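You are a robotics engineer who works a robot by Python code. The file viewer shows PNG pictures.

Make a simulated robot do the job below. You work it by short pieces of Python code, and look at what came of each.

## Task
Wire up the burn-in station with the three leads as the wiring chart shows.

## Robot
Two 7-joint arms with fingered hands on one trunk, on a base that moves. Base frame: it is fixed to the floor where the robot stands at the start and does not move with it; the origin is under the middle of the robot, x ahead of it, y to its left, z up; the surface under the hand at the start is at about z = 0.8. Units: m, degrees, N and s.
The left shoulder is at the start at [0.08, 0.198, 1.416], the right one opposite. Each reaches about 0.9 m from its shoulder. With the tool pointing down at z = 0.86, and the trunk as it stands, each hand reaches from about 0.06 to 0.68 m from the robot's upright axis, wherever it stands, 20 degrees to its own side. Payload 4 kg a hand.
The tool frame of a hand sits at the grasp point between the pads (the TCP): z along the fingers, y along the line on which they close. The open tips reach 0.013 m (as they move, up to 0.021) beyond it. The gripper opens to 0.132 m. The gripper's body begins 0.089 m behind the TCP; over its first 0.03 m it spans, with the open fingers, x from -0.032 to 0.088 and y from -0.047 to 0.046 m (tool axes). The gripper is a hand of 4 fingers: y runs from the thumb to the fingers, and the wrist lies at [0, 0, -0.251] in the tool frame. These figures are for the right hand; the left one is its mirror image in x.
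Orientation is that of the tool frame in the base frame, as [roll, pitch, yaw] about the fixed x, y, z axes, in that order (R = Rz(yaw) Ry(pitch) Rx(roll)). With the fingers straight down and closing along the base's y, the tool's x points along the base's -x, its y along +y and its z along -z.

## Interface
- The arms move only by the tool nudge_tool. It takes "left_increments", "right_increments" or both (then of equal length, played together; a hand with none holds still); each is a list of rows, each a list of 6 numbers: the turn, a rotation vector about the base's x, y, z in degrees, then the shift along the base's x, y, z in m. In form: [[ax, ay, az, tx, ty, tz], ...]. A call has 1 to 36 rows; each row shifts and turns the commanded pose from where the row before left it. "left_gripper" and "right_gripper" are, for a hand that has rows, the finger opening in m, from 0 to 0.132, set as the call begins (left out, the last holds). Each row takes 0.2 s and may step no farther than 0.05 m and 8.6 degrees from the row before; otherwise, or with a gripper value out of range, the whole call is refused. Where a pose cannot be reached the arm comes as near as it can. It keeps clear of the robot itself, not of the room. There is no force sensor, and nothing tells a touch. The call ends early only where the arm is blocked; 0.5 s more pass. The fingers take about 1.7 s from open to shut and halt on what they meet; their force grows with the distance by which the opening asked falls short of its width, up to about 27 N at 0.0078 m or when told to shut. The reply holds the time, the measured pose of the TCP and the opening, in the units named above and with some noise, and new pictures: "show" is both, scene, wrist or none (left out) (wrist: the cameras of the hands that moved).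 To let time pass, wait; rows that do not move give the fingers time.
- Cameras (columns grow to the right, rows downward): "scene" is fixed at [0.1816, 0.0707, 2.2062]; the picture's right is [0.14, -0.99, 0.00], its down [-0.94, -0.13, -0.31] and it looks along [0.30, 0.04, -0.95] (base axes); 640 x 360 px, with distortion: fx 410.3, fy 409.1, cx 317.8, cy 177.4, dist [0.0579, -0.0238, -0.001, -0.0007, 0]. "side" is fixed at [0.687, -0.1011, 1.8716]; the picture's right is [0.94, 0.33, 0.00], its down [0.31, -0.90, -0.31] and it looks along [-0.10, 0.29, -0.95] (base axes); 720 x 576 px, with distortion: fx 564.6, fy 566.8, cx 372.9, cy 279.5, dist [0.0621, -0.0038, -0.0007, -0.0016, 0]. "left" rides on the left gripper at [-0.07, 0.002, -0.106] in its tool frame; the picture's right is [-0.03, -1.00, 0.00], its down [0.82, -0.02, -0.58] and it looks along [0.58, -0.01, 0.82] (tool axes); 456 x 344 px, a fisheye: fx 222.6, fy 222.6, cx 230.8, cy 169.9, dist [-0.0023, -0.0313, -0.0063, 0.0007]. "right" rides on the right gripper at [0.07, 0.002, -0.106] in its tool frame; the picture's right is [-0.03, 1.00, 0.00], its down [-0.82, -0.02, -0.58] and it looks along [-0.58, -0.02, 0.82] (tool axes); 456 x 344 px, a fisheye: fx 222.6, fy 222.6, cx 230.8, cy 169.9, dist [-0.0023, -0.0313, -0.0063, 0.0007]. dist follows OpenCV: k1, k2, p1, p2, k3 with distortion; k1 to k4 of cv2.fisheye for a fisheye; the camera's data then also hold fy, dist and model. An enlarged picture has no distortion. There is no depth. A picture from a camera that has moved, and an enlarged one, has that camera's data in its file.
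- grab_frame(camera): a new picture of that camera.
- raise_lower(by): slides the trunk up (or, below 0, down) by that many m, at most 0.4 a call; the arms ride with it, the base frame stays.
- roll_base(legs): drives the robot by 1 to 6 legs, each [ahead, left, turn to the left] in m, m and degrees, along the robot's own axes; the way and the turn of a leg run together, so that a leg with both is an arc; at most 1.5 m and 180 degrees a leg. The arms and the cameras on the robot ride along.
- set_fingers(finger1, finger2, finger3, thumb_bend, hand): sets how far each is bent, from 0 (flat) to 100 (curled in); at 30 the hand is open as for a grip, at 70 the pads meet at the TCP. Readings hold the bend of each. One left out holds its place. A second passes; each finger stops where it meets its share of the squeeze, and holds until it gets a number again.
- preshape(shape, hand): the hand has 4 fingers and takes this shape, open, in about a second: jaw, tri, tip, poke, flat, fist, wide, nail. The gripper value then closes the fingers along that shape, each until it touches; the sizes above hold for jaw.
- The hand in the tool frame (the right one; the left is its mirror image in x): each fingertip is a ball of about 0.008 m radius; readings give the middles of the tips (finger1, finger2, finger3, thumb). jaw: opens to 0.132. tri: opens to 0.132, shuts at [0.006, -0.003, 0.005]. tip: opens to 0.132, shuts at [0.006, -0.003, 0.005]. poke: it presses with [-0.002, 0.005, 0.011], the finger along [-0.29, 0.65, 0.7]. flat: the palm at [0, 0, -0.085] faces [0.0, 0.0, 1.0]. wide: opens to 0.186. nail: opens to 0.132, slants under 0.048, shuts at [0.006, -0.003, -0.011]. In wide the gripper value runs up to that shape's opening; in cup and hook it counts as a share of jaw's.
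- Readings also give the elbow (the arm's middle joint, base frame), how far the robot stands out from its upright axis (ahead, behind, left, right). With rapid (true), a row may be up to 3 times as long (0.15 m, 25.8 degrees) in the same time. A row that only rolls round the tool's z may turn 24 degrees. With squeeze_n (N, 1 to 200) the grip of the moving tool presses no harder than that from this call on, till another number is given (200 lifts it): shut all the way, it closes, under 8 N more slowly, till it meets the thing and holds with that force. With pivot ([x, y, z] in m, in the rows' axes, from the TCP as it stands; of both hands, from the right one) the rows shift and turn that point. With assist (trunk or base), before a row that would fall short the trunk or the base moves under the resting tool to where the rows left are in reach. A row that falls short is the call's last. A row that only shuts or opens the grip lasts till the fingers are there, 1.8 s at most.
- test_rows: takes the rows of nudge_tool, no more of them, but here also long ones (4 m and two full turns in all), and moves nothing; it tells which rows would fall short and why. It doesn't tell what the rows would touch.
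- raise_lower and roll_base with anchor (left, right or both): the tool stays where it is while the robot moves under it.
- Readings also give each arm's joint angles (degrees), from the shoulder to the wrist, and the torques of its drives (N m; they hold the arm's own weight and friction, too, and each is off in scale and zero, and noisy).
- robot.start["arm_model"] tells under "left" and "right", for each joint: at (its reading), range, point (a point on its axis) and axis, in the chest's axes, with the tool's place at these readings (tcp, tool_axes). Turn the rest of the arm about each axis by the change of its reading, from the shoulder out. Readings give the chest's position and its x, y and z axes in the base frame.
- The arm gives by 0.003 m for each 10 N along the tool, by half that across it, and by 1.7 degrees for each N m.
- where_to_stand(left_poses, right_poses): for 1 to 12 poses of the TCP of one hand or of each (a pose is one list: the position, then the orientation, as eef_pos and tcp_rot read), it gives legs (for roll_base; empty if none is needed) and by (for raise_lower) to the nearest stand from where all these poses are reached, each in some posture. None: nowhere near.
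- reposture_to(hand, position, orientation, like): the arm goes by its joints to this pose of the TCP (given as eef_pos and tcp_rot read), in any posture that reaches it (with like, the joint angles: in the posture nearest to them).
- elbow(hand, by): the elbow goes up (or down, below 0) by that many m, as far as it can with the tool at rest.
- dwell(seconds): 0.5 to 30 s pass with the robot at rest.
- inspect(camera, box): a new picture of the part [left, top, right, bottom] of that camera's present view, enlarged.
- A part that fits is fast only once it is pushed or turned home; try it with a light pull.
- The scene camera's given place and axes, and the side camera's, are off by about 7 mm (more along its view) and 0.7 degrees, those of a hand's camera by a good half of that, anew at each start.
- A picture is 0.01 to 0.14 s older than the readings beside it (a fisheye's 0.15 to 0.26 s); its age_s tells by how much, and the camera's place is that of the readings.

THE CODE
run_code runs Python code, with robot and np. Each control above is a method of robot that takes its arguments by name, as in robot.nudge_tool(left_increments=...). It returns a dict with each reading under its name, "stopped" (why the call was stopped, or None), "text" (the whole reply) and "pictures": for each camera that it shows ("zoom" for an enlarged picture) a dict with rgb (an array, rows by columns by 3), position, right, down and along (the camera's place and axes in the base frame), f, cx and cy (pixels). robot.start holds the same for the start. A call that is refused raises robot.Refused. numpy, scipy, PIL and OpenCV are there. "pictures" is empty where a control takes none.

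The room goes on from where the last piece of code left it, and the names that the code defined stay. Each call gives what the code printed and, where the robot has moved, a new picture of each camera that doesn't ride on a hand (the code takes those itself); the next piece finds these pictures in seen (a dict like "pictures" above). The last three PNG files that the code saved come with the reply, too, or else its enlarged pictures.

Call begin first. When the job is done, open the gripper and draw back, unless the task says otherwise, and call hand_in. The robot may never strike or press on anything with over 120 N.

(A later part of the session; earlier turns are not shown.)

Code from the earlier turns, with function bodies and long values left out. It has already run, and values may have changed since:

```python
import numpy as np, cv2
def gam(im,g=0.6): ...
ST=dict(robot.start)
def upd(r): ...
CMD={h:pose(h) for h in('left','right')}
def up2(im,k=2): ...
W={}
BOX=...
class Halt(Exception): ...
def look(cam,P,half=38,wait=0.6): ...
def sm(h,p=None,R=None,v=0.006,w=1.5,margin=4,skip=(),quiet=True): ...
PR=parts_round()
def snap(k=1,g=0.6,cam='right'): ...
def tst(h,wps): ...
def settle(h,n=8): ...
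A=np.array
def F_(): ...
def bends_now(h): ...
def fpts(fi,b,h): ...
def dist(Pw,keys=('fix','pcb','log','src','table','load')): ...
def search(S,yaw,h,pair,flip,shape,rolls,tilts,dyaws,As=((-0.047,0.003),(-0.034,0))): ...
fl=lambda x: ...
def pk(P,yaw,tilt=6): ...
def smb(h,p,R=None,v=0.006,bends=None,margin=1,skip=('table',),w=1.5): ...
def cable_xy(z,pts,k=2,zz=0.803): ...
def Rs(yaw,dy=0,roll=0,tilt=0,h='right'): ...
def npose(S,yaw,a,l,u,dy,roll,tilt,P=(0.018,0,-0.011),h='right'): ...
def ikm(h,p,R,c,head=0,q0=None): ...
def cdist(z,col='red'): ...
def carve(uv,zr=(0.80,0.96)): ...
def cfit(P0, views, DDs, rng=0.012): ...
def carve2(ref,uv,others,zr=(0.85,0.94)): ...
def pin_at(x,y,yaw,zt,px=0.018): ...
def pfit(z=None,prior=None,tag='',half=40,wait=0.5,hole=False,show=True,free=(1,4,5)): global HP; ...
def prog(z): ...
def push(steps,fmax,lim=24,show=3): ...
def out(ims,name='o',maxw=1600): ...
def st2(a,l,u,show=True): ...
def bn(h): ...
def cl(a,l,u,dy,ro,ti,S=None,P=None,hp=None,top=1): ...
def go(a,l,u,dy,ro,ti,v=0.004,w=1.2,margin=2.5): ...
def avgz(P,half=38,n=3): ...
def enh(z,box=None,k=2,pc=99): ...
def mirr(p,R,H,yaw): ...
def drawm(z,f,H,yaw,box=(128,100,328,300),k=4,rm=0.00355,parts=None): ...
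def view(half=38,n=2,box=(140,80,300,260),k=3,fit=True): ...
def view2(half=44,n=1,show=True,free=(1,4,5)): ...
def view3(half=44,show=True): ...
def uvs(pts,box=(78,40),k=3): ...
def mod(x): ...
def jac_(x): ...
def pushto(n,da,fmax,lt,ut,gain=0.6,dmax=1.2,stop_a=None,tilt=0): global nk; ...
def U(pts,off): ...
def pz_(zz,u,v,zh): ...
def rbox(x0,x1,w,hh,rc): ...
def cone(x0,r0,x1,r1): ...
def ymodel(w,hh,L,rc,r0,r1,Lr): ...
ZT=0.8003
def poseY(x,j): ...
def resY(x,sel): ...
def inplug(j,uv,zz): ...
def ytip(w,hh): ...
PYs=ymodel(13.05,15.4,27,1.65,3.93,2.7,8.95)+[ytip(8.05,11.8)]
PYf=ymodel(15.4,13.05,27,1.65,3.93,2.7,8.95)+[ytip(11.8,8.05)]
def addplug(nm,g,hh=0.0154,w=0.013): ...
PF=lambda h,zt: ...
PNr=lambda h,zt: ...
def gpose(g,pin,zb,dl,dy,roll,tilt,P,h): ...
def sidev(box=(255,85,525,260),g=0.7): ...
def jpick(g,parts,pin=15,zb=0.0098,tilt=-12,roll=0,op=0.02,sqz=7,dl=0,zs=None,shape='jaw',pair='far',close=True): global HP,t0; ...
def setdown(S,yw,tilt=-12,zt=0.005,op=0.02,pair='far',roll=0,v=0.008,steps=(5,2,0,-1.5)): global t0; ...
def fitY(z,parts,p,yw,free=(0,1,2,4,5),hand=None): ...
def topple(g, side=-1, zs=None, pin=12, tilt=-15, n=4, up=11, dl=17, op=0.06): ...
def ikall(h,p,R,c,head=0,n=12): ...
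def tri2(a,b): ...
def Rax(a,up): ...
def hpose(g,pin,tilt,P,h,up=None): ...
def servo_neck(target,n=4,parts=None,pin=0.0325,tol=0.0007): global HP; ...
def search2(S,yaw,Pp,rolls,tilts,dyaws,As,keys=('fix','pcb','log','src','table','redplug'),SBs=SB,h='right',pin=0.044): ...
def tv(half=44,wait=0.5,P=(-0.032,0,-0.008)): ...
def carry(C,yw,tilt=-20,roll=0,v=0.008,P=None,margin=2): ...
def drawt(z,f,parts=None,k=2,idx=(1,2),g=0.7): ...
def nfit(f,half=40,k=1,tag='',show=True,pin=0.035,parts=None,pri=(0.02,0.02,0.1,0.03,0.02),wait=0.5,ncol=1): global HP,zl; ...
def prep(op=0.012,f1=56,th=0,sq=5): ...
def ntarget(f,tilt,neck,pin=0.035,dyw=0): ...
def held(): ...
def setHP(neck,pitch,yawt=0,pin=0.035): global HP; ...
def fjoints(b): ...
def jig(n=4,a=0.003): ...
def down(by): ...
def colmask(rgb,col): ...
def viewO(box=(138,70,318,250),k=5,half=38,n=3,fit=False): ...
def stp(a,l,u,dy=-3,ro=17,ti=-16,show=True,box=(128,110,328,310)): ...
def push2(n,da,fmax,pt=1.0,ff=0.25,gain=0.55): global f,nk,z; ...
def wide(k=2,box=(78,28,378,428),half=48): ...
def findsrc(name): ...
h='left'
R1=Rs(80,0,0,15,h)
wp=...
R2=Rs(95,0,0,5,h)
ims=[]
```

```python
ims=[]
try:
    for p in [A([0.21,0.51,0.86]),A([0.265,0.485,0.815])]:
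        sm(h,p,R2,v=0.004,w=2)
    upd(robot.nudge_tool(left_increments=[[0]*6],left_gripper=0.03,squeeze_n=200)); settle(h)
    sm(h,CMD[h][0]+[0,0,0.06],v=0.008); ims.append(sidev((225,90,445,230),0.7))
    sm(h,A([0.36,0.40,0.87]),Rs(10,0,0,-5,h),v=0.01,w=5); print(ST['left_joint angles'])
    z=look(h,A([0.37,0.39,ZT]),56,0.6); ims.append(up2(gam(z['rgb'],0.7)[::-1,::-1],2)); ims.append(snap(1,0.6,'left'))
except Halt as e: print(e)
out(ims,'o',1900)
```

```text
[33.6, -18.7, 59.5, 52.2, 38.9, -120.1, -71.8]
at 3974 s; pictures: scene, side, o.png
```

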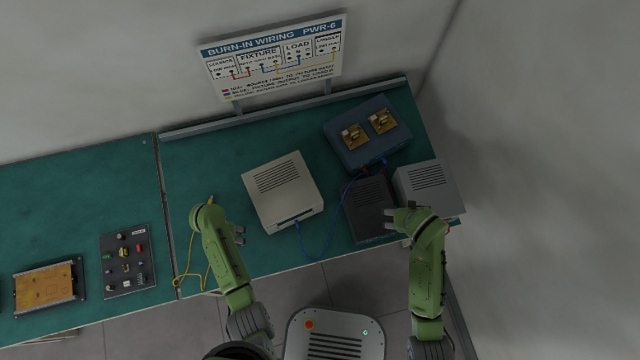

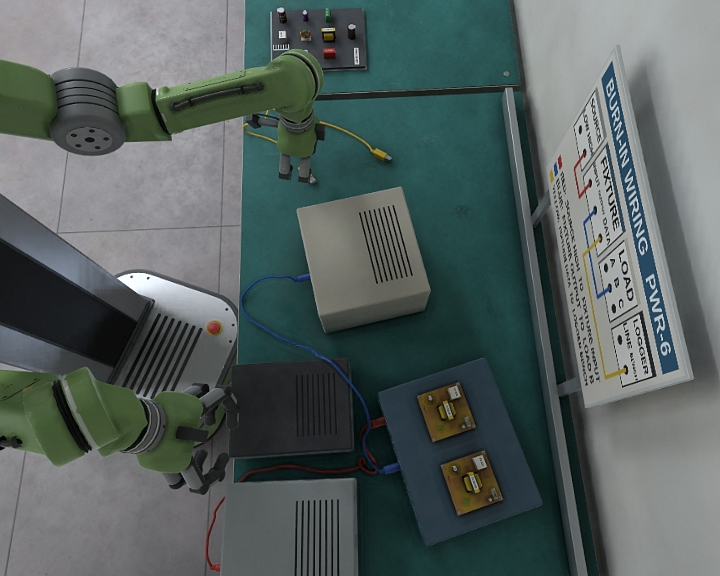

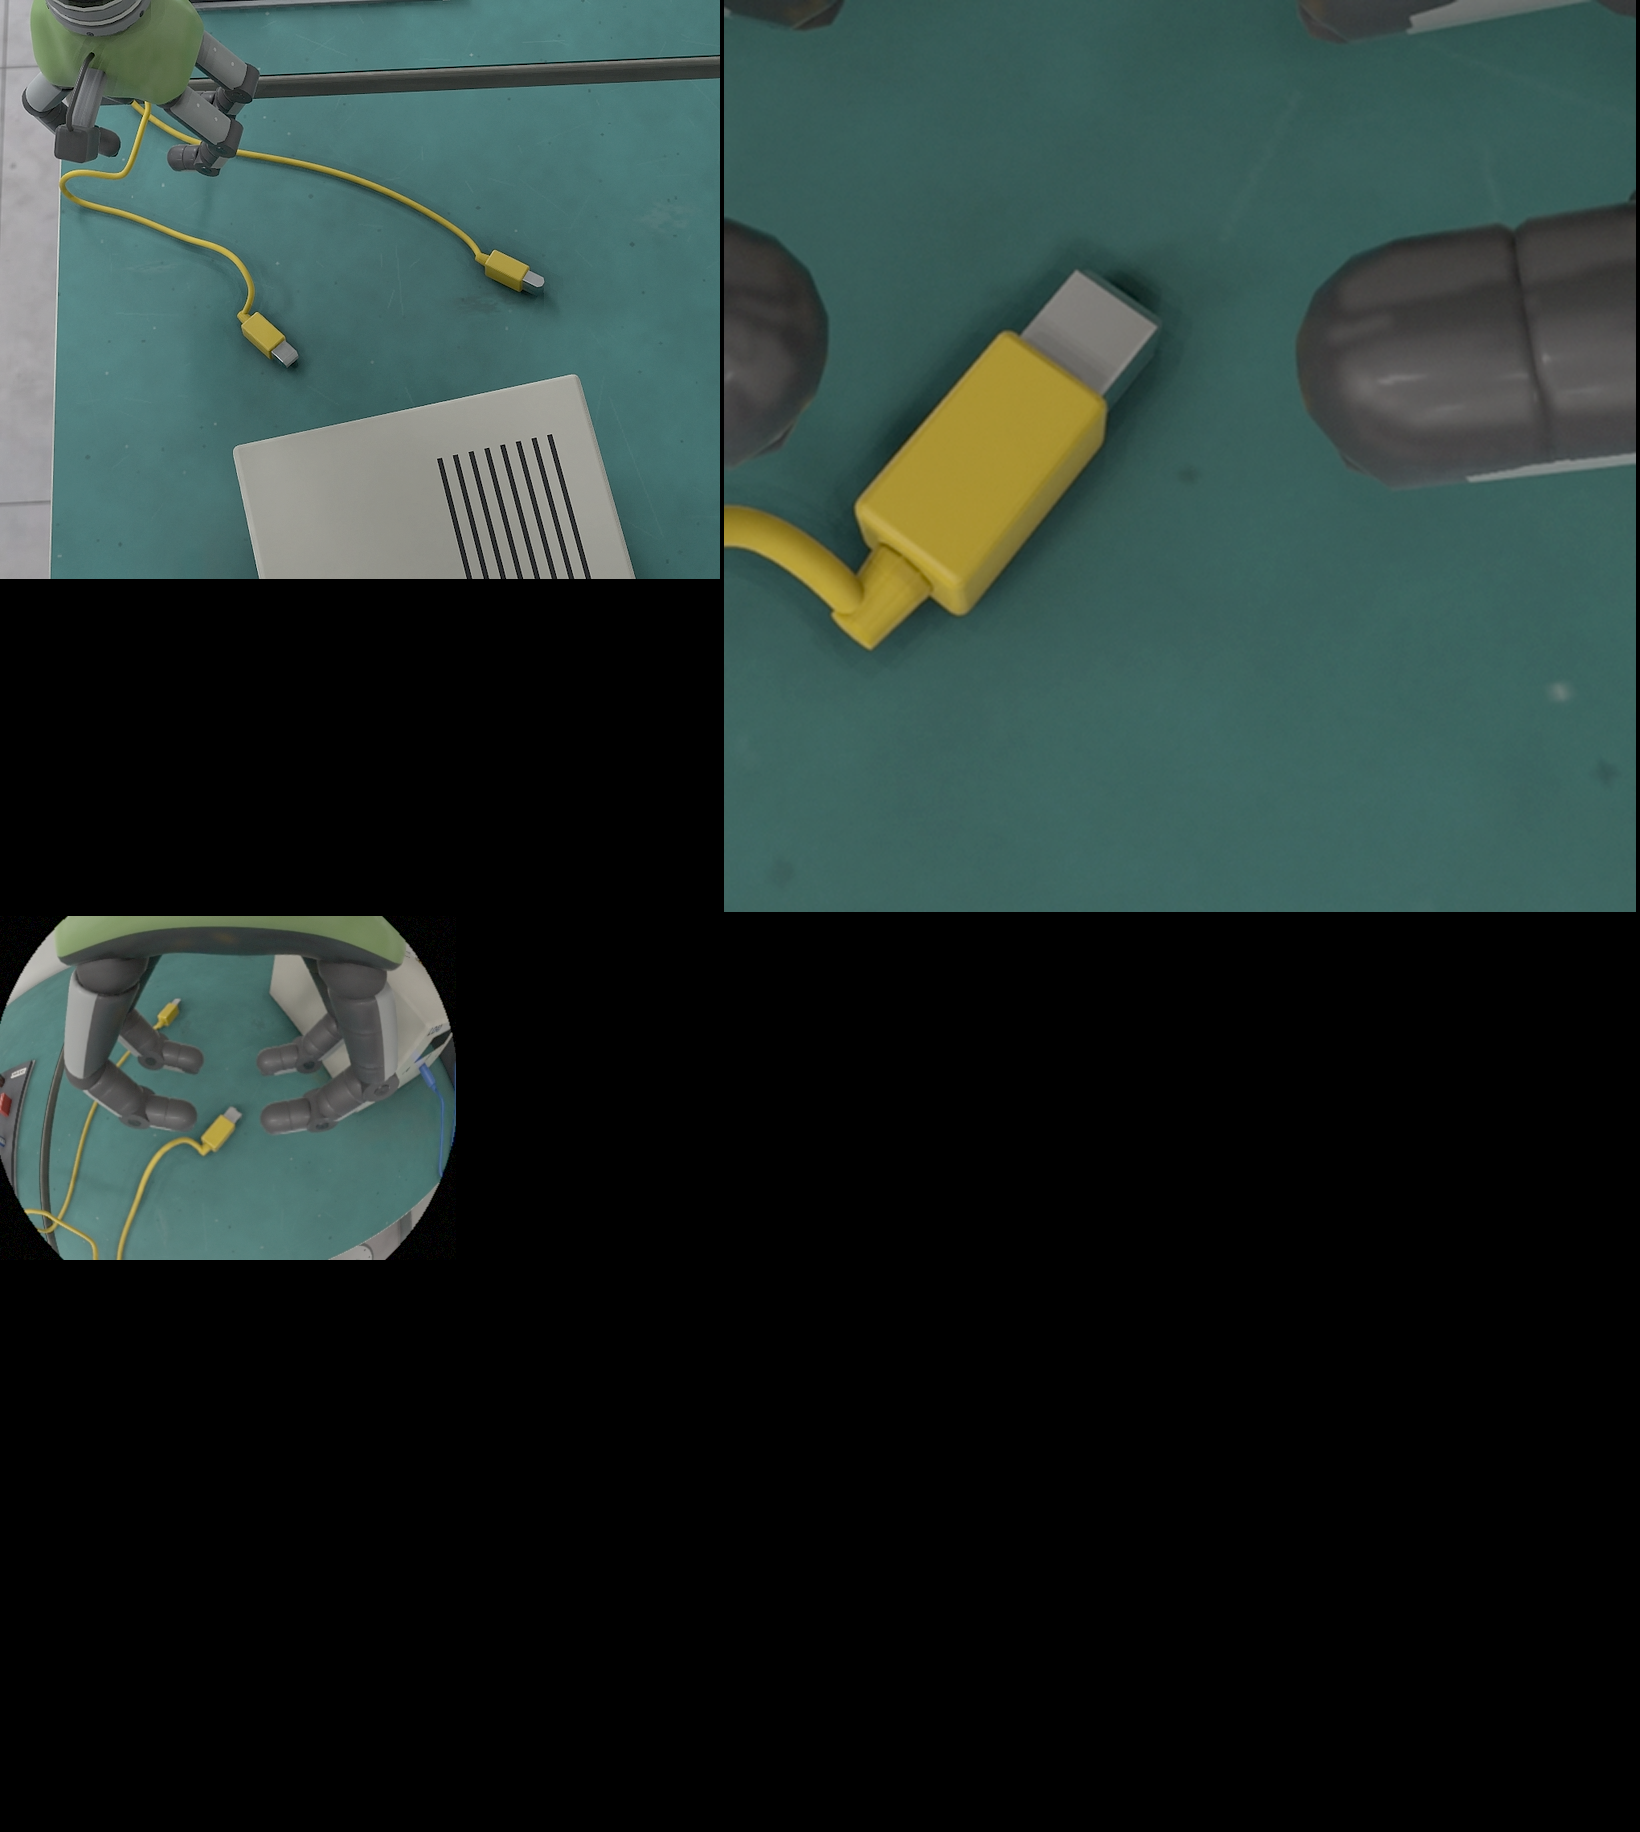

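```python
for n in ['out','snap','sidev','look','tv','draw','drawt','drawm','onz','onface','unrot','fit2','fitplug','fitY','nfit','pfit','held','setHP','ntarget','prep','jig','carry','jpick','setdown','gpose','npose','Rs','sm','_go','mv','go']:
    try:
        print(findsrc(n))
    except Exception as e:
        print(n,'ERR',e)
```

```text
_bend=th,hand=h)); settle(h,8); print('prep',T(h))")]
[(436, 'def jig(n=4,a=0.003):\n    p0,R0=CMD[h]\n    for i in range(n): _go(h,p0+A([0,0,a])*((i+1)%2),R0,quiet=True)')]
[(387, 'def carry(C,yw,tilt=-20,roll=0,v=0.008,P=None,margin=2):\n    P=PF(h,0.005) if P is None else P\n    R=Rs(yw,0,roll,tilt,h); sm(h,A(C)-R@P,R,v=v,w=2.5,margin=margin)')]
[(340, "def jpick(g,parts,pin=15,zb=0.0098,tilt=-12,roll=0,op=0.02,sqz=7,dl=0,zs=None,shape='jaw',pair='far',close=True):\n    global HP,t0\n    zs=ZT if zs is None else zs; zt=0.005 if shape=='jaw' else -0.011; P=(PF if pair=='far' else PNr)(h,zt)\n    upd(robot.nudge_tool(**{h+'_increments':[[0]*6],h+'_gripper':op,'squeeze_n':200})); settle(h)\n    p,R=gpose(g,pin,zs+zb,dl,0,roll,tilt,P,h); mv(h,p+[0,0,0.02],R,quiet=True,margin=2); recenter(h,4)\n    z=look(h,g['p']-g['R'][:,0]*0.012,44,0.5); g=fitplug(z,col,parts,g['p'],g['R'],[0,1,5],hand=h); print(np.round(g['p'],4),round(headof(g['R'])[0],1),g['n'],round(g['rms'],2))\n    if g['n']<200 or g['rms']>0.2: ims.append(draw(z,parts,g['p'],g['R'],g['pts'],k=1)); out(ims); raise Halt('poor fit')\n    p,R=gpose(g,pin,zs+zb,dl,0,roll,tilt,P,h); t0=torq(h,1)\n    mv(h,p+[0,0,0.006],R,margin=0,step=0.008,quiet=True); mv(h,p,R,margin=-3,step=0.003,quiet=True); print(np.round(force(h,torq(h,1),t0),1))\n    z=look(h,g['p']-g['R'][:,0]*0.012,56,0); f=fitplug(z,col,parts,g['p'],g['R'],[0,1,2,5],hand=h); report(f,h); HP=tool_of(f,h); ims.append(draw(z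,parts,f['p'],f['R'],None,k=1))\n    if not close: return f\n    upd(robot.nudge_tool(**{h+'_increments':[[0]*6],h+'_gripper':0.0,'squeeze_n':sqz})); print(settle(h))\n    sm(h,CMD[h][0]+[0,0,0.012],v=0.003,margin=-5)\n    return refit(h,col,parts,'lifted',dy=(0,),dyaw=(0,),half=56)[1]")]
[(344, "def setdown(S,yw,tilt=-12,zt=0.005,op=0.02,pair='far',roll=0,v=0.008,steps=(5,2,0,-1.5)):\n    global t0\n    p,R=npose(S,yw,0,0,0,0,roll,tilt,(PF if pair=='far' else PNr)(h,zt),h)\n    sm(h,p+[0,0,0.012],R,v=v); recenter(h,2); t0=torq(h,1)\n    for dz in steps:\n        _go(h,p+[0,0,dz*0.001],R,nmin=2,quiet=True); F=force(h,torq(h,1),t0); print(dz,np.round(F,1))\n        if F[2]<-2: break\n    if op: upd(robot.nudge_tool(**{h+'_increments':[[0]*6],h+'_gripper':op})); print(settle(h))")]
[(331, "def gpose(g,pin,zb,dl,dy,roll,tilt,P,h):\n    yw=headof(g['R'])[0]; S=g['p'].copy(); S[2]=zb; return npose(S,yw,-pin,dl,0,dy,roll,tilt,P,h)")]
[(232, "def npose(S,yaw,a,l,u,dy,roll,tilt,P=(0.018,0,-0.011),h='right'):\n    R=Rs(yaw,dy,roll,tilt,h); return A(S)+(hv(yaw)*a+lat(yaw)*l+A([0,0,u]))*0.001-R@A(P),R")]
[(232, "def Rs(yaw,dy=0,roll=0,tilt=0,h='right'): return Rot.from_rotvec(hv(yaw)*roll,degrees=True).as_matrix()@Rz(yaw+dy)@Rot.from_euler('y',-tilt,degrees=True).as_matrix()@RT(h,0)")]
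[(79, "def sm(h,p=None,R=None,v=0.006,w=1.5,margin=4,skip=(),quiet=True):\n    p0,R0=CMD[h]; p=p0 if p is None else np.array(p,float); R=R0 if R is None else R\n    c=pathclear(h,p,R,None,skip)\n    if c[0]<margin: raise Halt('clearance %s'%(c,))\n    rv=Rot.from_matrix(R@R0.T).as_rotvec(degrees=True); d=p-p0\n    n=max(np.linalg.norm(d)/v,np.linalg.norm(rv)/w); k=int(np.ceil(n/30)) or 1; m=int(min(36,np.ceil(n/k)+6)) if n>1.5 else 3\n    wts=np.minimum(1,np.minimum(np.arange(1,m+1),np.arange(m,0,-1))/5.0); wts=np.sin(wts*np.pi/2)**2; wts/=wts.sum()\n    for j in range(k):\n        r=upd(robot.nudge_tool(**{h+'_increments':[list(map(float,np.r_[rv,d]*x/k)) for x in wts]}))\n        t=(j+1)/k; pt=p0+d*t; Rt=Rot.from_rotvec(rv*t,degrees=True).as_matrix()@R0; pm,Rm=pose(h)\n        extra=[l for l in r['text'].split('\\n') if not any(l.startswith(x) for x in('clock','left_','right_','trunk travel','robot x','stands out','chest ','left joints','right joints'))]\n        if r['stopped'] or extra or np.linalg.norm(pm-pt)>0.012:\n            CMD[h]=(pm,Rm); raise Halt('move fell short %s %s %s'%(r['stopped'],extra,np.round((pm-pt)*1000,1)))\n        CMD[h]=(pt,Rt)\n    if not quiet: print(h,'at',pm,ST[h+'_joint angles'],ST['clock'])")]
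[(81, "def _go(h,p=None,R=None,step=0.04,ang=7.5,grip=None,nmin=1,quiet=False,**kw):\n    p0,R0=CMD[h]; p=p0 if p is None else np.array(p,float); R=R0 if R is None else R\n    rows=rows_to(p0,R0,p,R,step,ang,nmin); bad=False\n    while rows and not bad:\n        a={h+'_increments':rows[:36]}; rows=rows[36:]\n        if grip is not None: a[h+'_gripper']=float(grip)\n        r=upd(robot.nudge_tool(**a,**kw))\n        extra=[l for l in r['text'].split('\\n') if not any(l.startswith(k) for k in('clock','left_','right_','trunk travel','robot x','stands out','chest ','left joints','right joints'))]\n        if extra: print('NOTE',extra)\n        bad=bool(r['stopped'] or extra)\n    pm,Rm=pose(h); re=Rot.from_matrix(Rm@R.T).as_rotvec(degrees=True); bad=bad or np.linalg.norm(pm-p)>0.025\n    CMD[h]=(pm,Rm) if bad else (p,R); r['bad']=bad\n    if not quiet or bad: print(h,'at',pm,'err mm',np.round((pm-p)*1000,1),'q',ST[h+'_joint angles'],'t',ST['clock'],'BAD' if bad else '')\n    return r")]
[(29, "def mv(h,p=None,R=None,margin=5,skip=(),bends=None,**kw):\n    p=CMD[h][0] if p is None else np.array(p,float); R=CMD[h][1] if R is None else R\n    c=pathclear(h,p,R,bends,skip)\n    if c[0]<margin: raise Halt('clearance %s'%(c,))\n    r=_go(h,p,R,**kw)\n    if r['bad']: raise Halt('move fell short')\n    return r")]
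[(4, "def go(h,p=None,R=None,step=0.04,ang=7.5,grip=None,show=None,test=False,nmin=1,quiet=False,fromcmd=True,**kw):\n    p0,R0=CMD[h] if fromcmd else pose(h)\n    p=p0 if p is None else np.array(p,float); R=R0 if R is None else R\n    rows=rows_to(p0,R0,p,R,step,ang,nmin)\n    if test:\n        r=robot.test_rows(**{h+'_increments':rows[:36]}); print(r['text']); return r\n    r=None\n    while rows:\n        a={h+'_increments':rows[:36]}; rows=rows[36:]\n        if grip is not None: a[h+'_gripper']=float(grip)\n        if show: a['show']=show\n        r=upd(robot.nudge_tool(**a,**kw))\n        if r['stopped']: print('STOPPED',r['stopped']); break\n    pm,Rm=pose(h)\n    if r['stopped']: CMD[h]=(pm,Rm)\n    else: CMD[h]=(p,R)\n    if not quiet: print(h,'at',pm,'err mm',np.round((pm-p)*1000,1),'rot err',np.round(Rot.from_matrix(Rm@R.T).as_rotvec(degrees=True),1),'w',ST[h+'_grip_width'],'q',ST[h+'_joint angles'],'t',ST['clock'])\n    return r"), (8, "def go(h,p=None,R=None,step=0.04,ang=7.5,grip=None,show=None,test=False,nmin=1,quiet=False,fromcmd=True,**kw):\n    p0,R0=CMD[h] if fromcmd else pose(h)\n    p=p0 if p is None else np.array(p,float); R=R0 if R is None else R\n    rows=rows_to(p0,R0,p,R,step,ang,nmin)\n    if test:\n        r=robot.test_rows(**{h+'_increments':rows[:36]}); print(r['text']); return r\n    r=None\n    while rows:\n        a={h+'_increments':rows[:36]}; rows=rows[36:]\n        if grip is not None: a[h+'_gripper']=float(grip)\n        if show: a['show']=show\n        r=upd(robot.nudge_tool(**a,**kw))\n        if r['stopped']: print('STOPPED',r['stopped']); break\n    pm,Rm=pose(h); re=Rot.from_matrix(Rm@R.T).as_rotvec(degrees=True)\n    bad=r['stopped'] or np.linalg.norm(pm-p)>0.008 or np.linalg.norm(re)>3\n    extra=[l for l in r['text'].split('\\n')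 if not any(l.startswith(k) for k in('clock','left_','right_','trunk travel','robot x','stands out','chest ','left joints','right joints'))]\n    if extra: print('NOTE',extra)\n    CMD[h]=(pm,Rm) if bad else (p,R)\n    r['bad']=bool(bad)\n    if not quiet or bad: print(h,'at',pm,'err mm',np.round((pm-p)*1000,1),'rot err',np.round(re,1),'w',ST[h+'_grip_width'],'q',ST[h+'_joint angles'],'t',ST['clock'],'BAD' if bad else '')\n    return r"), (302, "def go(a,l,u,dy,ro,ti,v=0.004,w=1.2,margin=2.5):\n    p,R=npose(G['H'],G['yaw'],a,l,u,dy,ro,ti,G['P'],G['h']); p0,R0=CMD[G['h']]; rv=Rot.from_matrix(R@R0.T).as_rotvec()\n    c=min(clear(p0+(p-p0)*t,Rot.from_rotvec(rv*t).as_matrix()@R0,None,G['h'],(),hpI) for t in np.linspace(0,1,15)[1:])\n    if c[0]<margin: raise Halt('clearance %s'%(c,))\n    sm(G['h'],p,R,v=v,w=w,margin=-50); G['cur']=[a,l,u,dy,ro,ti]; return c")]
at 3974 s; pictures: none, as the robot has not moved
```

```python
def src(n):
    r=findsrc(n); print(r[-1][1] if r else n+' ?')
for n in ['out','snap','sidev','look','tv','draw','drawt','drawm','onz','onface','unrot','fit2','fitplug','fitY','nfit','pfit','held','setHP','ntarget','prep','report','refit','tool_of','PF','PNr']:
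    try: src(n)
    except Exception as e: print(n,'ERR',e)
```

```text
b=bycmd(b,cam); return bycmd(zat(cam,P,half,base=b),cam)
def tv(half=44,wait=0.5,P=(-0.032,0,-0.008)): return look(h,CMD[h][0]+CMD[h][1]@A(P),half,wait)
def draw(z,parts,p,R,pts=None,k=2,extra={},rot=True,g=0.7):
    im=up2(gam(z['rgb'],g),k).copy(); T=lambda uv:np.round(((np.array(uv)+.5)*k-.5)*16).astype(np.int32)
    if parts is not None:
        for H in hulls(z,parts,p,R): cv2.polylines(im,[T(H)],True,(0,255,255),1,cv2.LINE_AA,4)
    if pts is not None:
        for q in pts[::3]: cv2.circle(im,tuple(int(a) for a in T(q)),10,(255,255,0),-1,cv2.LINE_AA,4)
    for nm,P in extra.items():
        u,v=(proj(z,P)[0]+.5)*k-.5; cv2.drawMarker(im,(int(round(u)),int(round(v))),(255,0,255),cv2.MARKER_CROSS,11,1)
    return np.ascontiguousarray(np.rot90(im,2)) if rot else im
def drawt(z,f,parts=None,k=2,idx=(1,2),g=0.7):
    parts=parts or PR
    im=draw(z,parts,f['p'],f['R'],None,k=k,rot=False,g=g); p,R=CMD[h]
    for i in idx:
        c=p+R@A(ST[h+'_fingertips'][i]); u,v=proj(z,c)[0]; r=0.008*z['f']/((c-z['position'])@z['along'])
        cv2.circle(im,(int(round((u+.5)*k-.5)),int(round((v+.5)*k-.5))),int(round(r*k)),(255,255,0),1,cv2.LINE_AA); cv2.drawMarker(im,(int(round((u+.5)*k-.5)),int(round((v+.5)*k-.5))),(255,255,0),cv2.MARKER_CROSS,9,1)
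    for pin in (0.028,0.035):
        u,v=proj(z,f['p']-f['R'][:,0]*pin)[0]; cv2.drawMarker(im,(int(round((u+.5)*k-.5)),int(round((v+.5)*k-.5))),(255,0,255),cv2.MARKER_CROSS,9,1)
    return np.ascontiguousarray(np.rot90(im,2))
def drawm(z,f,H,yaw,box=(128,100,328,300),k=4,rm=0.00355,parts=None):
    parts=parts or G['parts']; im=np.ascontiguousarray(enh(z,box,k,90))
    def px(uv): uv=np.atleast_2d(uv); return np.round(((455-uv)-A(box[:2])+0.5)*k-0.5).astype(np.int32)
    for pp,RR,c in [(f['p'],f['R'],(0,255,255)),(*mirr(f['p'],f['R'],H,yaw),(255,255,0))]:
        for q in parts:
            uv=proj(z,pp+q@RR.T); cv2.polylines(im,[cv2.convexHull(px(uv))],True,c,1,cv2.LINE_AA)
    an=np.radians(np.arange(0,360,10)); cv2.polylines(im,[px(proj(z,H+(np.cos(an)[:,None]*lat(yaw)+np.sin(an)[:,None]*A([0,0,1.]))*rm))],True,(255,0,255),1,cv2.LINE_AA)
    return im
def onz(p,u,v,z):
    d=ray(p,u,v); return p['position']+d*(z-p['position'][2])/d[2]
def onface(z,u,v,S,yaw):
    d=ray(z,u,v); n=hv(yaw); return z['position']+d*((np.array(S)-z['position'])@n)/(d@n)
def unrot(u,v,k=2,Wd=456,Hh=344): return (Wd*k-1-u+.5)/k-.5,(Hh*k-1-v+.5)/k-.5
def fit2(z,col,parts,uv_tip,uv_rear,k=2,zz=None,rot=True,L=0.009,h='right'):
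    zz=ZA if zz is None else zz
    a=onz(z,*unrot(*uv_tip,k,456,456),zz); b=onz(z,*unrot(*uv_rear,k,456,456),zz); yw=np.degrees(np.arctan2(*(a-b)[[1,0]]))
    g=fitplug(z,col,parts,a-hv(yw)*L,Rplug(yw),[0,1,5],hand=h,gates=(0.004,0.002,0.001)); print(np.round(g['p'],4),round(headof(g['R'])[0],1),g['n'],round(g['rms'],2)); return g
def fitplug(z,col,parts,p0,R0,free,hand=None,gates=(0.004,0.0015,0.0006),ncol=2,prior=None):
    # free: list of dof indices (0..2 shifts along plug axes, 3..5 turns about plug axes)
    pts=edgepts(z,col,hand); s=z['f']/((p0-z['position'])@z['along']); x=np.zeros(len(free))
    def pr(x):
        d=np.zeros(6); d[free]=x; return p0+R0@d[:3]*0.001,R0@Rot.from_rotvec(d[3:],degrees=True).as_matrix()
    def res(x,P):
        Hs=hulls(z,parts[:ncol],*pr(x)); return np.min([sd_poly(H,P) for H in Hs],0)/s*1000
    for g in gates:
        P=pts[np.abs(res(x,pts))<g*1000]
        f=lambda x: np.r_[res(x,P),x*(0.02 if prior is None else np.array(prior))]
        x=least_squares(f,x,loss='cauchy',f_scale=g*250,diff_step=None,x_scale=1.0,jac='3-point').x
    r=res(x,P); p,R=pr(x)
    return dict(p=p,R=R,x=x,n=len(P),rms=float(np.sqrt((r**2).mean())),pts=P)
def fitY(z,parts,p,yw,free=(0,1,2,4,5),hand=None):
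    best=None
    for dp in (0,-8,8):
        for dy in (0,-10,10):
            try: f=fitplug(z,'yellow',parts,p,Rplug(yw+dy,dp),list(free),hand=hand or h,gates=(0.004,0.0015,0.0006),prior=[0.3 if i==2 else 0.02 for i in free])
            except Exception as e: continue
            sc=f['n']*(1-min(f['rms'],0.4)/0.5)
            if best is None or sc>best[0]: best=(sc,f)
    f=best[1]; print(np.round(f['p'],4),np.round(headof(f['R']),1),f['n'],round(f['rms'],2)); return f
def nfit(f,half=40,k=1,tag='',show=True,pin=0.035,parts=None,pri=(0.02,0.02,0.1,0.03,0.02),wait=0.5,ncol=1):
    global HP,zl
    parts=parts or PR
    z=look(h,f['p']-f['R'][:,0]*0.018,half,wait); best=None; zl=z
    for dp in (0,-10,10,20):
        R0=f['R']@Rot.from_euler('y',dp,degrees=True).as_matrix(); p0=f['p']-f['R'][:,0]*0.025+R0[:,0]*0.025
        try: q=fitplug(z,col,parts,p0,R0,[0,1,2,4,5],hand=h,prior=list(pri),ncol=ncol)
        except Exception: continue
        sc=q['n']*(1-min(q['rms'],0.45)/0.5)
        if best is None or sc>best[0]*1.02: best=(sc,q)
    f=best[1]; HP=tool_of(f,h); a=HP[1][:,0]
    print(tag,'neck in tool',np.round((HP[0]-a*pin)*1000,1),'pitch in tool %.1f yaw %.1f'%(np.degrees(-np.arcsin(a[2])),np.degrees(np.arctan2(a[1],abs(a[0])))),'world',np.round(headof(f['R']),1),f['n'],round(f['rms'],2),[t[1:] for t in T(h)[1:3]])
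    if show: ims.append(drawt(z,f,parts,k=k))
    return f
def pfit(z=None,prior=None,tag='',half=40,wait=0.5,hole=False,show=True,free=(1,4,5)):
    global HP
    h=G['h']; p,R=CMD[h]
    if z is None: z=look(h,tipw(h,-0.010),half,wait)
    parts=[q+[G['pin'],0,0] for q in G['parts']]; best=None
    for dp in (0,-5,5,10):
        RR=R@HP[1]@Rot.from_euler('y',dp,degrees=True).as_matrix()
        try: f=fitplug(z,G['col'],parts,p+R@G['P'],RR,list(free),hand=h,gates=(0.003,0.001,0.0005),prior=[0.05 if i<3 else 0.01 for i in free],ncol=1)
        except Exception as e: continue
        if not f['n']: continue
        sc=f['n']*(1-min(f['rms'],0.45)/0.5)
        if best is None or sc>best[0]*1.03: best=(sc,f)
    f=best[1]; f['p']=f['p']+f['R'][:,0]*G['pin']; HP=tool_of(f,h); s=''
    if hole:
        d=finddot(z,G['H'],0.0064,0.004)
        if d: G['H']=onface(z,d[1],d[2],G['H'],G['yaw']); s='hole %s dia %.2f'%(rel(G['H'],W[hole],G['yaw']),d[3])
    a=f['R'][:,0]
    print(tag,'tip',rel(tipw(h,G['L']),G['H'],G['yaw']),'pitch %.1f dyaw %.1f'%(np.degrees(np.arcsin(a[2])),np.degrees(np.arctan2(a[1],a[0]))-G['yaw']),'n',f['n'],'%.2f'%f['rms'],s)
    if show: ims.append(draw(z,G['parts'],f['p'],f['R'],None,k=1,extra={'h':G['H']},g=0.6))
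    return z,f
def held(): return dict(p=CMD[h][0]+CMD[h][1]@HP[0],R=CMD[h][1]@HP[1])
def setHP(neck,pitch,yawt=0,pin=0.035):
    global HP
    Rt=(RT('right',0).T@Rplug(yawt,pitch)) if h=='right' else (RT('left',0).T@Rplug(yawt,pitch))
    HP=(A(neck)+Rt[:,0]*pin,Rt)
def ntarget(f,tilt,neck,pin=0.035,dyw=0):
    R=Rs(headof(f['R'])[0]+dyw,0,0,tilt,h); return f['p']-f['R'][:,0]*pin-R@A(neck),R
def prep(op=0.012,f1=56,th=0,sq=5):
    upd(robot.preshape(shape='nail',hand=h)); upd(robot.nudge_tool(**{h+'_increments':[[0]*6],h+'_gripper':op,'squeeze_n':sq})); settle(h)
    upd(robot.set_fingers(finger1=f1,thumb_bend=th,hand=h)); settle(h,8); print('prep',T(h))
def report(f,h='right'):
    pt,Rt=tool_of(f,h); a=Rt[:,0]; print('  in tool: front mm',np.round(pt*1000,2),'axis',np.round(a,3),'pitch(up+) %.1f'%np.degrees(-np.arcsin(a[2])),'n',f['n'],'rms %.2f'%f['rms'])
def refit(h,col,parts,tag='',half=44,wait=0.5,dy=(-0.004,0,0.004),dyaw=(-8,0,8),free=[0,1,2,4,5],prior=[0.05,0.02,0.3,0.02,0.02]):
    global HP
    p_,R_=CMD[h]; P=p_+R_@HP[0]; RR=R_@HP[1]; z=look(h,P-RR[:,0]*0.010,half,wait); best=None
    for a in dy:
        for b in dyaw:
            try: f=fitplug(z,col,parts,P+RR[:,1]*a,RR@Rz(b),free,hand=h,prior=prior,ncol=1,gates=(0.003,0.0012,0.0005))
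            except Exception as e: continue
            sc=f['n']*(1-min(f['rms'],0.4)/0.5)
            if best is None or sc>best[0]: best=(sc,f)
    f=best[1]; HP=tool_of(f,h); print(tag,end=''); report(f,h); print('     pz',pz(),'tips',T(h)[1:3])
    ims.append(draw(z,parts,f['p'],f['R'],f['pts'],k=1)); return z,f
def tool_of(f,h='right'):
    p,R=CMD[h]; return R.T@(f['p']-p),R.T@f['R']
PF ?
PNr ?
at 3974 s; pictures: none, as the robot has not moved
```

```python
for n in ['cl','clear','handpts','search2','down','stp','push2','wide','viewO','recenter','settle','T','meas','rel','tst','ikm','servo_neck','Rplug','headof','tipw','pathclear','hv','lat','RT']:
    try: src(n)
    except Exception as e: print(n,'ERR',e)
print(PYf,PYs,PR); print({k:np.round(v,4) for k,v in W.items()}); print(BOX.keys())
```

```text
62,  0.0029, -0.0004],
       [-0.0364,  0.0026,  0.    ],
       [-0.0364,  0.0026,  0.0003],
       [-0.0364,  0.0025,  0.0007],
       [-0.0364,  0.0024,  0.001 ],
       [-0.0364,  0.0023,  0.0013],
       [-0.0364,  0.0021,  0.0016],
       [-0.0364,  0.0018,  0.0018],
       [-0.0364,  0.0016,  0.0021],
       [-0.0364,  0.0013,  0.0023],
       [-0.0364,  0.001 ,  0.0024],
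       [-0.0364,  0.0007,  0.0025],
       [-0.0364,  0.0003,  0.0026],
       [-0.0364,  0.    ,  0.0026],
       [-0.0364, -0.0003,  0.0026],
       [-0.0364, -0.0007,  0.0025],
       [-0.0364, -0.001 ,  0.0024],
       [-0.0364, -0.0013,  0.0023],
       [-0.0364, -0.0016,  0.0021],
       [-0.0364, -0.0018,  0.0018],
       [-0.0364, -0.0021,  0.0016],
       [-0.0364, -0.0023,  0.0013],
       [-0.0364, -0.0024,  0.001 ],
       [-0.0364, -0.0025,  0.0007],
       [-0.0364, -0.0026,  0.0003],
       [-0.0364, -0.0026,  0.    ],
       [-0.0364, -0.0026, -0.0003],
       [-0.0364, -0.0025, -0.0007],
       [-0.0364, -0.0024, -0.001 ],
       [-0.0364, -0.0023, -0.0013],
       [-0.0364, -0.0021, -0.0016],
       [-0.0364, -0.0018, -0.0018],
       [-0.0364, -0.0016, -0.0021],
       [-0.0364, -0.0013, -0.0023],
       [-0.0364, -0.001 , -0.0024],
       [-0.0364, -0.0007, -0.0025],
       [-0.0364, -0.0003, -0.0026],
       [-0.0364, -0.    , -0.0026],
       [-0.0364,  0.0003, -0.0026],
       [-0.0364,  0.0007, -0.0025],
       [-0.0364,  0.001 , -0.0024],
       [-0.0364,  0.0013, -0.0023],
       [-0.0364,  0.0016, -0.0021],
       [-0.0364,  0.0018, -0.0018],
       [-0.0364,  0.0021, -0.0016],
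       [-0.0364,  0.0023, -0.0013],
       [-0.0364,  0.0024, -0.001 ],
       [-0.0364,  0.0025, -0.0007],
       [-0.0364,  0.0026, -0.0003]]), array([[ 0.    ,  0.0027,  0.    ],
       [ 0.    ,  0.0027,  0.0004],
       [ 0.    ,  0.0027,  0.0007],
       [ 0.    ,  0.0025,  0.0011],
       [ 0.    ,  0.0024,  0.0014],
       [ 0.    ,  0.0022,  0.0017],
       [ 0.    ,  0.0019,  0.0019],
       [ 0.    ,  0.0017,  0.0022],
       [ 0.    ,  0.0014,  0.0024],
       [ 0.    ,  0.0011,  0.0025],
       [ 0.    ,  0.0007,  0.0027],
       [ 0.    ,  0.0004,  0.0027],
       [ 0.    ,  0.    ,  0.0027],
       [ 0.    , -0.0004,  0.0027],
       [ 0.    , -0.0007,  0.0027],
       [ 0.    , -0.0011,  0.0025],
       [ 0.    , -0.0014,  0.0024],
       [ 0.    , -0.0017,  0.0022],
       [ 0.    , -0.0019,  0.0019],
       [ 0.    , -0.0022,  0.0017],
       [ 0.    , -0.0024,  0.0014],
       [ 0.    , -0.0025,  0.0011],
       [ 0.    , -0.0027,  0.0007],
       [ 0.    , -0.0027,  0.0004],
       [ 0.    , -0.0027,  0.    ],
       [ 0.    , -0.0027, -0.0004],
       [ 0.    , -0.0027, -0.0007],
       [ 0.    , -0.0025, -0.0011],
       [ 0.    , -0.0024, -0.0014],
       [ 0.    , -0.0022, -0.0017],
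       [ 0.    , -0.0019, -0.0019],
       [ 0.    , -0.0017, -0.0022],
       [ 0.    , -0.0014, -0.0024],
       [ 0.    , -0.0011, -0.0025],
       [ 0.    , -0.0007, -0.0027],
       [ 0.    , -0.0004, -0.0027],
       [ 0.    , -0.    , -0.0027],
       [ 0.    ,  0.0004, -0.0027],
       [ 0.    ,  0.0007, -0.0027],
       [ 0.    ,  0.0011, -0.0025],
       [ 0.    ,  0.0014, -0.0024],
       [ 0.    ,  0.0017, -0.0022],
       [ 0.    ,  0.0019, -0.0019],
       [ 0.    ,  0.0022, -0.0017],
       [ 0.    ,  0.0024, -0.0014],
       [ 0.    ,  0.0025, -0.0011],
       [ 0.    ,  0.0027, -0.0007],
       [ 0.    ,  0.0027, -0.0004],
       [ 0.007 ,  0.0027,  0.    ],
       [ 0.007 ,  0.0027,  0.0004],
       [ 0.007 ,  0.0027,  0.0007],
       [ 0.007 ,  0.0025,  0.0011],
       [ 0.007 ,  0.0024,  0.0014],
       [ 0.007 ,  0.0022,  0.0017],
       [ 0.007 ,  0.0019,  0.0019],
       [ 0.007 ,  0.0017,  0.0022],
       [ 0.007 ,  0.0014,  0.0024],
       [ 0.007 ,  0.0011,  0.0025],
       [ 0.007 ,  0.0007,  0.0027],
       [ 0.007 ,  0.0004,  0.0027],
       [ 0.007 ,  0.    ,  0.0027],
       [ 0.007 , -0.0004,  0.0027],
       [ 0.007 , -0.0007,  0.0027],
       [ 0.007 , -0.0011,  0.0025],
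       [ 0.007 , -0.0014,  0.0024],
       [ 0.007 , -0.0017,  0.0022],
       [ 0.007 , -0.0019,  0.0019],
       [ 0.007 , -0.0022,  0.0017],
       [ 0.007 , -0.0024,  0.0014],
       [ 0.007 , -0.0025,  0.0011],
       [ 0.007 , -0.0027,  0.0007],
       [ 0.007 , -0.0027,  0.0004],
       [ 0.007 , -0.0027,  0.    ],
       [ 0.007 , -0.0027, -0.0004],
       [ 0.007 , -0.0027, -0.0007],
       [ 0.007 , -0.0025, -0.0011],
       [ 0.007 , -0.0024, -0.0014],
       [ 0.007 , -0.0022, -0.0017],
       [ 0.007 , -0.0019, -0.0019],
       [ 0.007 , -0.0017, -0.0022],
       [ 0.007 , -0.0014, -0.0024],
       [ 0.007 , -0.0011, -0.0025],
       [ 0.007 , -0.0007, -0.0027],
       [ 0.007 , -0.0004, -0.0027],
       [ 0.007 , -0.    , -0.0027],
       [ 0.007 ,  0.0004, -0.0027],
       [ 0.007 ,  0.0007, -0.0027],
       [ 0.007 ,  0.0011, -0.0025],
       [ 0.007 ,  0.0014, -0.0024],
       [ 0.007 ,  0.0017, -0.0022],
       [ 0.007 ,  0.0019, -0.0019],
       [ 0.007 ,  0.0022, -0.0017],
       [ 0.007 ,  0.0024, -0.0014],
       [ 0.007 ,  0.0025, -0.0011],
       [ 0.007 ,  0.0027, -0.0007],
       [ 0.007 ,  0.0027, -0.0004],
       [ 0.009 ,  0.0015,  0.    ],
       [ 0.009 ,  0.0015,  0.0002],
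       [ 0.009 ,  0.0014,  0.0004],
       [ 0.009 ,  0.0014,  0.0006],
       [ 0.009 ,  0.0013,  0.0007],
       [ 0.009 ,  0.0012,  0.0009],
       [ 0.009 ,  0.0011,  0.0011],
       [ 0.009 ,  0.0009,  0.0012],
       [ 0.009 ,  0.0008,  0.0013],
       [ 0.009 ,  0.0006,  0.0014],
       [ 0.009 ,  0.0004,  0.0014],
       [ 0.009 ,  0.0002,  0.0015],
       [ 0.009 ,  0.    ,  0.0015],
       [ 0.009 , -0.0002,  0.0015],
       [ 0.009 , -0.0004,  0.0014],
       [ 0.009 , -0.0006,  0.0014],
       [ 0.009 , -0.0007,  0.0013],
       [ 0.009 , -0.0009,  0.0012],
       [ 0.009 , -0.0011,  0.0011],
       [ 0.009 , -0.0012,  0.0009],
       [ 0.009 , -0.0013,  0.0008],
       [ 0.009 , -0.0014,  0.0006],
       [ 0.009 , -0.0014,  0.0004],
       [ 0.009 , -0.0015,  0.0002],
       [ 0.009 , -0.0015,  0.    ],
       [ 0.009 , -0.0015, -0.0002],
       [ 0.009 , -0.0014, -0.0004],
       [ 0.009 , -0.0014, -0.0006],
       [ 0.009 , -0.0013, -0.0007],
       [ 0.009 , -0.0012, -0.0009],
       [ 0.009 , -0.0011, -0.0011],
       [ 0.009 , -0.0009, -0.0012],
       [ 0.009 , -0.0008, -0.0013],
       [ 0.009 , -0.0006, -0.0014],
       [ 0.009 , -0.0004, -0.0014],
       [ 0.009 , -0.0002, -0.0015],
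       [ 0.009 , -0.    , -0.0015],
       [ 0.009 ,  0.0002, -0.0015],
       [ 0.009 ,  0.0004, -0.0014],
       [ 0.009 ,  0.0006, -0.0014],
       [ 0.009 ,  0.0007, -0.0013],
       [ 0.009 ,  0.0009, -0.0012],
       [ 0.009 ,  0.0011, -0.0011],
       [ 0.009 ,  0.0012, -0.0009],
       [ 0.009 ,  0.0013, -0.0008],
       [ 0.009 ,  0.0014, -0.0006],
       [ 0.009 ,  0.0014, -0.0004],
       [ 0.009 ,  0.0015, -0.0002]])]
{'INPUT': array([ 0.6741, -0.0132,  0.8466]), 'OUTPUT': array([ 0.7229, -0.0777,  0.8435]), 'DATA': array([ 0.7718, -0.1431,  0.8445]), 'LOW': array([ 0.4862, -0.2305,  0.8461]), 'BENCH': array([ 0.4383, -0.116 ,  0.8455]), 'LINE': array([ 0.4111, -0.0521,  0.8487]), 'A': array([0.4237, 0.2519, 0.8452]), 'B': array([0.4588, 0.1957, 0.8444]), 'C': array([0.4926, 0.1418, 0.8457]), 'fixTFL': array([0.6487, 0.0245, 0.8854]), 'fixTFR': array([ 0.7939, -0.1727,  0.8863]), 'fixTBL': array([0.8012, 0.1377, 0.8912]), 'logTBR': array([ 0.6384, -0.0762,  0.9083]), 'logTFR': array([ 0.4548, -0.1514,  0.9067]), 'logTFL': array([ 0.3999, -0.0147,  0.9083]), 'logBFR': array([ 0.4538, -0.1525,  0.8086]), 'srcTBL': array([ 0.6555, -0.1195,  0.9302]), 'srcBFL': array([ 0.4703, -0.1873,  0.8046]), 'tabFR': array([ 0.5241, -0.3687,  0.7983]), 'red1tip': array([0.4442, 0.0361, 0.811 ]), 'red2tip': array([0.4082, 0.0229, 0.8132]), 'HIGH': array([ 0.514 , -0.305 ,  0.8455])}
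dict_keys(['fix', 'pcb', 'log', 'src', 'load', 'table', 'rail', 'chart', 'wallR', 'redplug'])
at 3974 s; pictures: none, as the robot has not moved
```

```python
for n in ['out','snap','sidev','look','cl','clear','handpts','search2','down','stp','push2','wide','viewO']:
    try: src(n)
    except Exception as e: print(n,'ERR',e)
```

```text
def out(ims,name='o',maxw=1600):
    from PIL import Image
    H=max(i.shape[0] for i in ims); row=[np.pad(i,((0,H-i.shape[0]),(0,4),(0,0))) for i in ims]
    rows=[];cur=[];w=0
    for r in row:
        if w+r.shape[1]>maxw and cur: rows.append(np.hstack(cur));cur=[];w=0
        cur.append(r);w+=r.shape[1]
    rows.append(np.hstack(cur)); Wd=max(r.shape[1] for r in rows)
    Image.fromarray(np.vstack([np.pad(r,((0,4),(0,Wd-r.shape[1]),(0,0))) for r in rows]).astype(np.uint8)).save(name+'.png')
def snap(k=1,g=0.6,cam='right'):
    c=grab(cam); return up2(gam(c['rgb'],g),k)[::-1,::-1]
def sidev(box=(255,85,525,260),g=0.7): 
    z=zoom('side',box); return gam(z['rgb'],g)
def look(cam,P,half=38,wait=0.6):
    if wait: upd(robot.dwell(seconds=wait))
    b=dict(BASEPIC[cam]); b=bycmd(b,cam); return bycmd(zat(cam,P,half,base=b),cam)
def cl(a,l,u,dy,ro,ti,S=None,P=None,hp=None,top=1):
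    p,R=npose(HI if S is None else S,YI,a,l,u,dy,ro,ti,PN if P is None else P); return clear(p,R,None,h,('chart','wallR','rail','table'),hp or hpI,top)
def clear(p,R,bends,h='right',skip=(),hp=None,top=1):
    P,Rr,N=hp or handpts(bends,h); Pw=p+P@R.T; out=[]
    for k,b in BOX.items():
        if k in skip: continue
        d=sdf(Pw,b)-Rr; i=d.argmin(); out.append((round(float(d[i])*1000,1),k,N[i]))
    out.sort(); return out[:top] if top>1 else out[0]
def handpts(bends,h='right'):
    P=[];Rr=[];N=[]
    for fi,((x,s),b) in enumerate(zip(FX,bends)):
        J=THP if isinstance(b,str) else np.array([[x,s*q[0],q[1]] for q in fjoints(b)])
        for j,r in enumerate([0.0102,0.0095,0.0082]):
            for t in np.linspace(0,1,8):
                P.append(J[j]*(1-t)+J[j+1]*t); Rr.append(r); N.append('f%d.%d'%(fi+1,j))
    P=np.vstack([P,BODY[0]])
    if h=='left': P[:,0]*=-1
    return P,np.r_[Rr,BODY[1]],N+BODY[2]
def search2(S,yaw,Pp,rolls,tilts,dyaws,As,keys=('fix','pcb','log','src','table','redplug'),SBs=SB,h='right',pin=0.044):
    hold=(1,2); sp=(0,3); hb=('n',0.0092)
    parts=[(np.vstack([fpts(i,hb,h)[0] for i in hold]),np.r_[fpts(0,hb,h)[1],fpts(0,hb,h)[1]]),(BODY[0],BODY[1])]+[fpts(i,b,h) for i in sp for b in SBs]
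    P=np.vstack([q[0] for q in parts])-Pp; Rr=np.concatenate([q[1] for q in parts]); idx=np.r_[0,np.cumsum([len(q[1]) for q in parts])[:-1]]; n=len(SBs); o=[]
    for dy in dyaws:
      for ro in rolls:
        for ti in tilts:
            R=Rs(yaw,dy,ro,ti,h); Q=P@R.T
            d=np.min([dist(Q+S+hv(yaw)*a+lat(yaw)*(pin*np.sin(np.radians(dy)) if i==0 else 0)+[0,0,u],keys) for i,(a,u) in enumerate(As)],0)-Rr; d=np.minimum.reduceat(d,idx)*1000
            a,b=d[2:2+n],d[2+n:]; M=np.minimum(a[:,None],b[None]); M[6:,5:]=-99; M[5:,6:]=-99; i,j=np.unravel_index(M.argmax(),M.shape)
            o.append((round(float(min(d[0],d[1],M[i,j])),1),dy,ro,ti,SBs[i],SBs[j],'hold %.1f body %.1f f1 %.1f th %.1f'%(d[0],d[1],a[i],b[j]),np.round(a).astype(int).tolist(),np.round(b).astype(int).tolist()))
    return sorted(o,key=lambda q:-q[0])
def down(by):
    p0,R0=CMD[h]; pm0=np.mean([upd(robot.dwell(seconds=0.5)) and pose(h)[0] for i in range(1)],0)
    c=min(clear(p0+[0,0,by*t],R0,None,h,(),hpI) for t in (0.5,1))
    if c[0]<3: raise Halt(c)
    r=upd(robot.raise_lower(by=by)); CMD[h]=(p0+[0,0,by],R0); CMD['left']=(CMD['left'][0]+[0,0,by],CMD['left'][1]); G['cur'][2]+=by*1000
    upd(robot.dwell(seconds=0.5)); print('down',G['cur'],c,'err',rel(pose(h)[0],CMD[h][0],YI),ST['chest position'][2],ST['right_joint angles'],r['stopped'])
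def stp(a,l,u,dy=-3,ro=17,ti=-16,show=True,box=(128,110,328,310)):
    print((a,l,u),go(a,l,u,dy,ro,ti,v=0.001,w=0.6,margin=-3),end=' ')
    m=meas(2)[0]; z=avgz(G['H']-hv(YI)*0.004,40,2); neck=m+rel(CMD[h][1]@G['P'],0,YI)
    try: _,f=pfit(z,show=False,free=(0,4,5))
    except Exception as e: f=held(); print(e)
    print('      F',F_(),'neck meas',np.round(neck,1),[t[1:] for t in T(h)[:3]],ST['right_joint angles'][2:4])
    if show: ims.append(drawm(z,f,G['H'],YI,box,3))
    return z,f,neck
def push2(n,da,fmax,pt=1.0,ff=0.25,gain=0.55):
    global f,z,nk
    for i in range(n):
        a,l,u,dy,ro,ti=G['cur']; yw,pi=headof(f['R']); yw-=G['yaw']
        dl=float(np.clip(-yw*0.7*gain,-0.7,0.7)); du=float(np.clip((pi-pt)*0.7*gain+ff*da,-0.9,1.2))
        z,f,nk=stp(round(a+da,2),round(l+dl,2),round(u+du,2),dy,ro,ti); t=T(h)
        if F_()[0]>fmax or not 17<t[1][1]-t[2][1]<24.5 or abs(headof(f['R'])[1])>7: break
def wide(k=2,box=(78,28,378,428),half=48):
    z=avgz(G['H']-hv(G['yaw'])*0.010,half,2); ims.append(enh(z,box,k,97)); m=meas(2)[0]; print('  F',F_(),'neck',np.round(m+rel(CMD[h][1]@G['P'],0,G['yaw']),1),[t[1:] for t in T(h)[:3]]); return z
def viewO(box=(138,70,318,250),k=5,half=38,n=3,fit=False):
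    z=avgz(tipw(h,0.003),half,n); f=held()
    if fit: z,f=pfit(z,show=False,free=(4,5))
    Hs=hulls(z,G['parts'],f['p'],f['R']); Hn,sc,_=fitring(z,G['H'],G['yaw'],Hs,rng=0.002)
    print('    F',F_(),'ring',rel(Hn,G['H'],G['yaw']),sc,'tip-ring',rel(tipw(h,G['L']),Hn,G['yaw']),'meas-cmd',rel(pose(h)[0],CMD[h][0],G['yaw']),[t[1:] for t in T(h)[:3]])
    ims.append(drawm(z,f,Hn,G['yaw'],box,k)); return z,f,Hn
at 3974 s; pictures: none, as the robot has not moved
```

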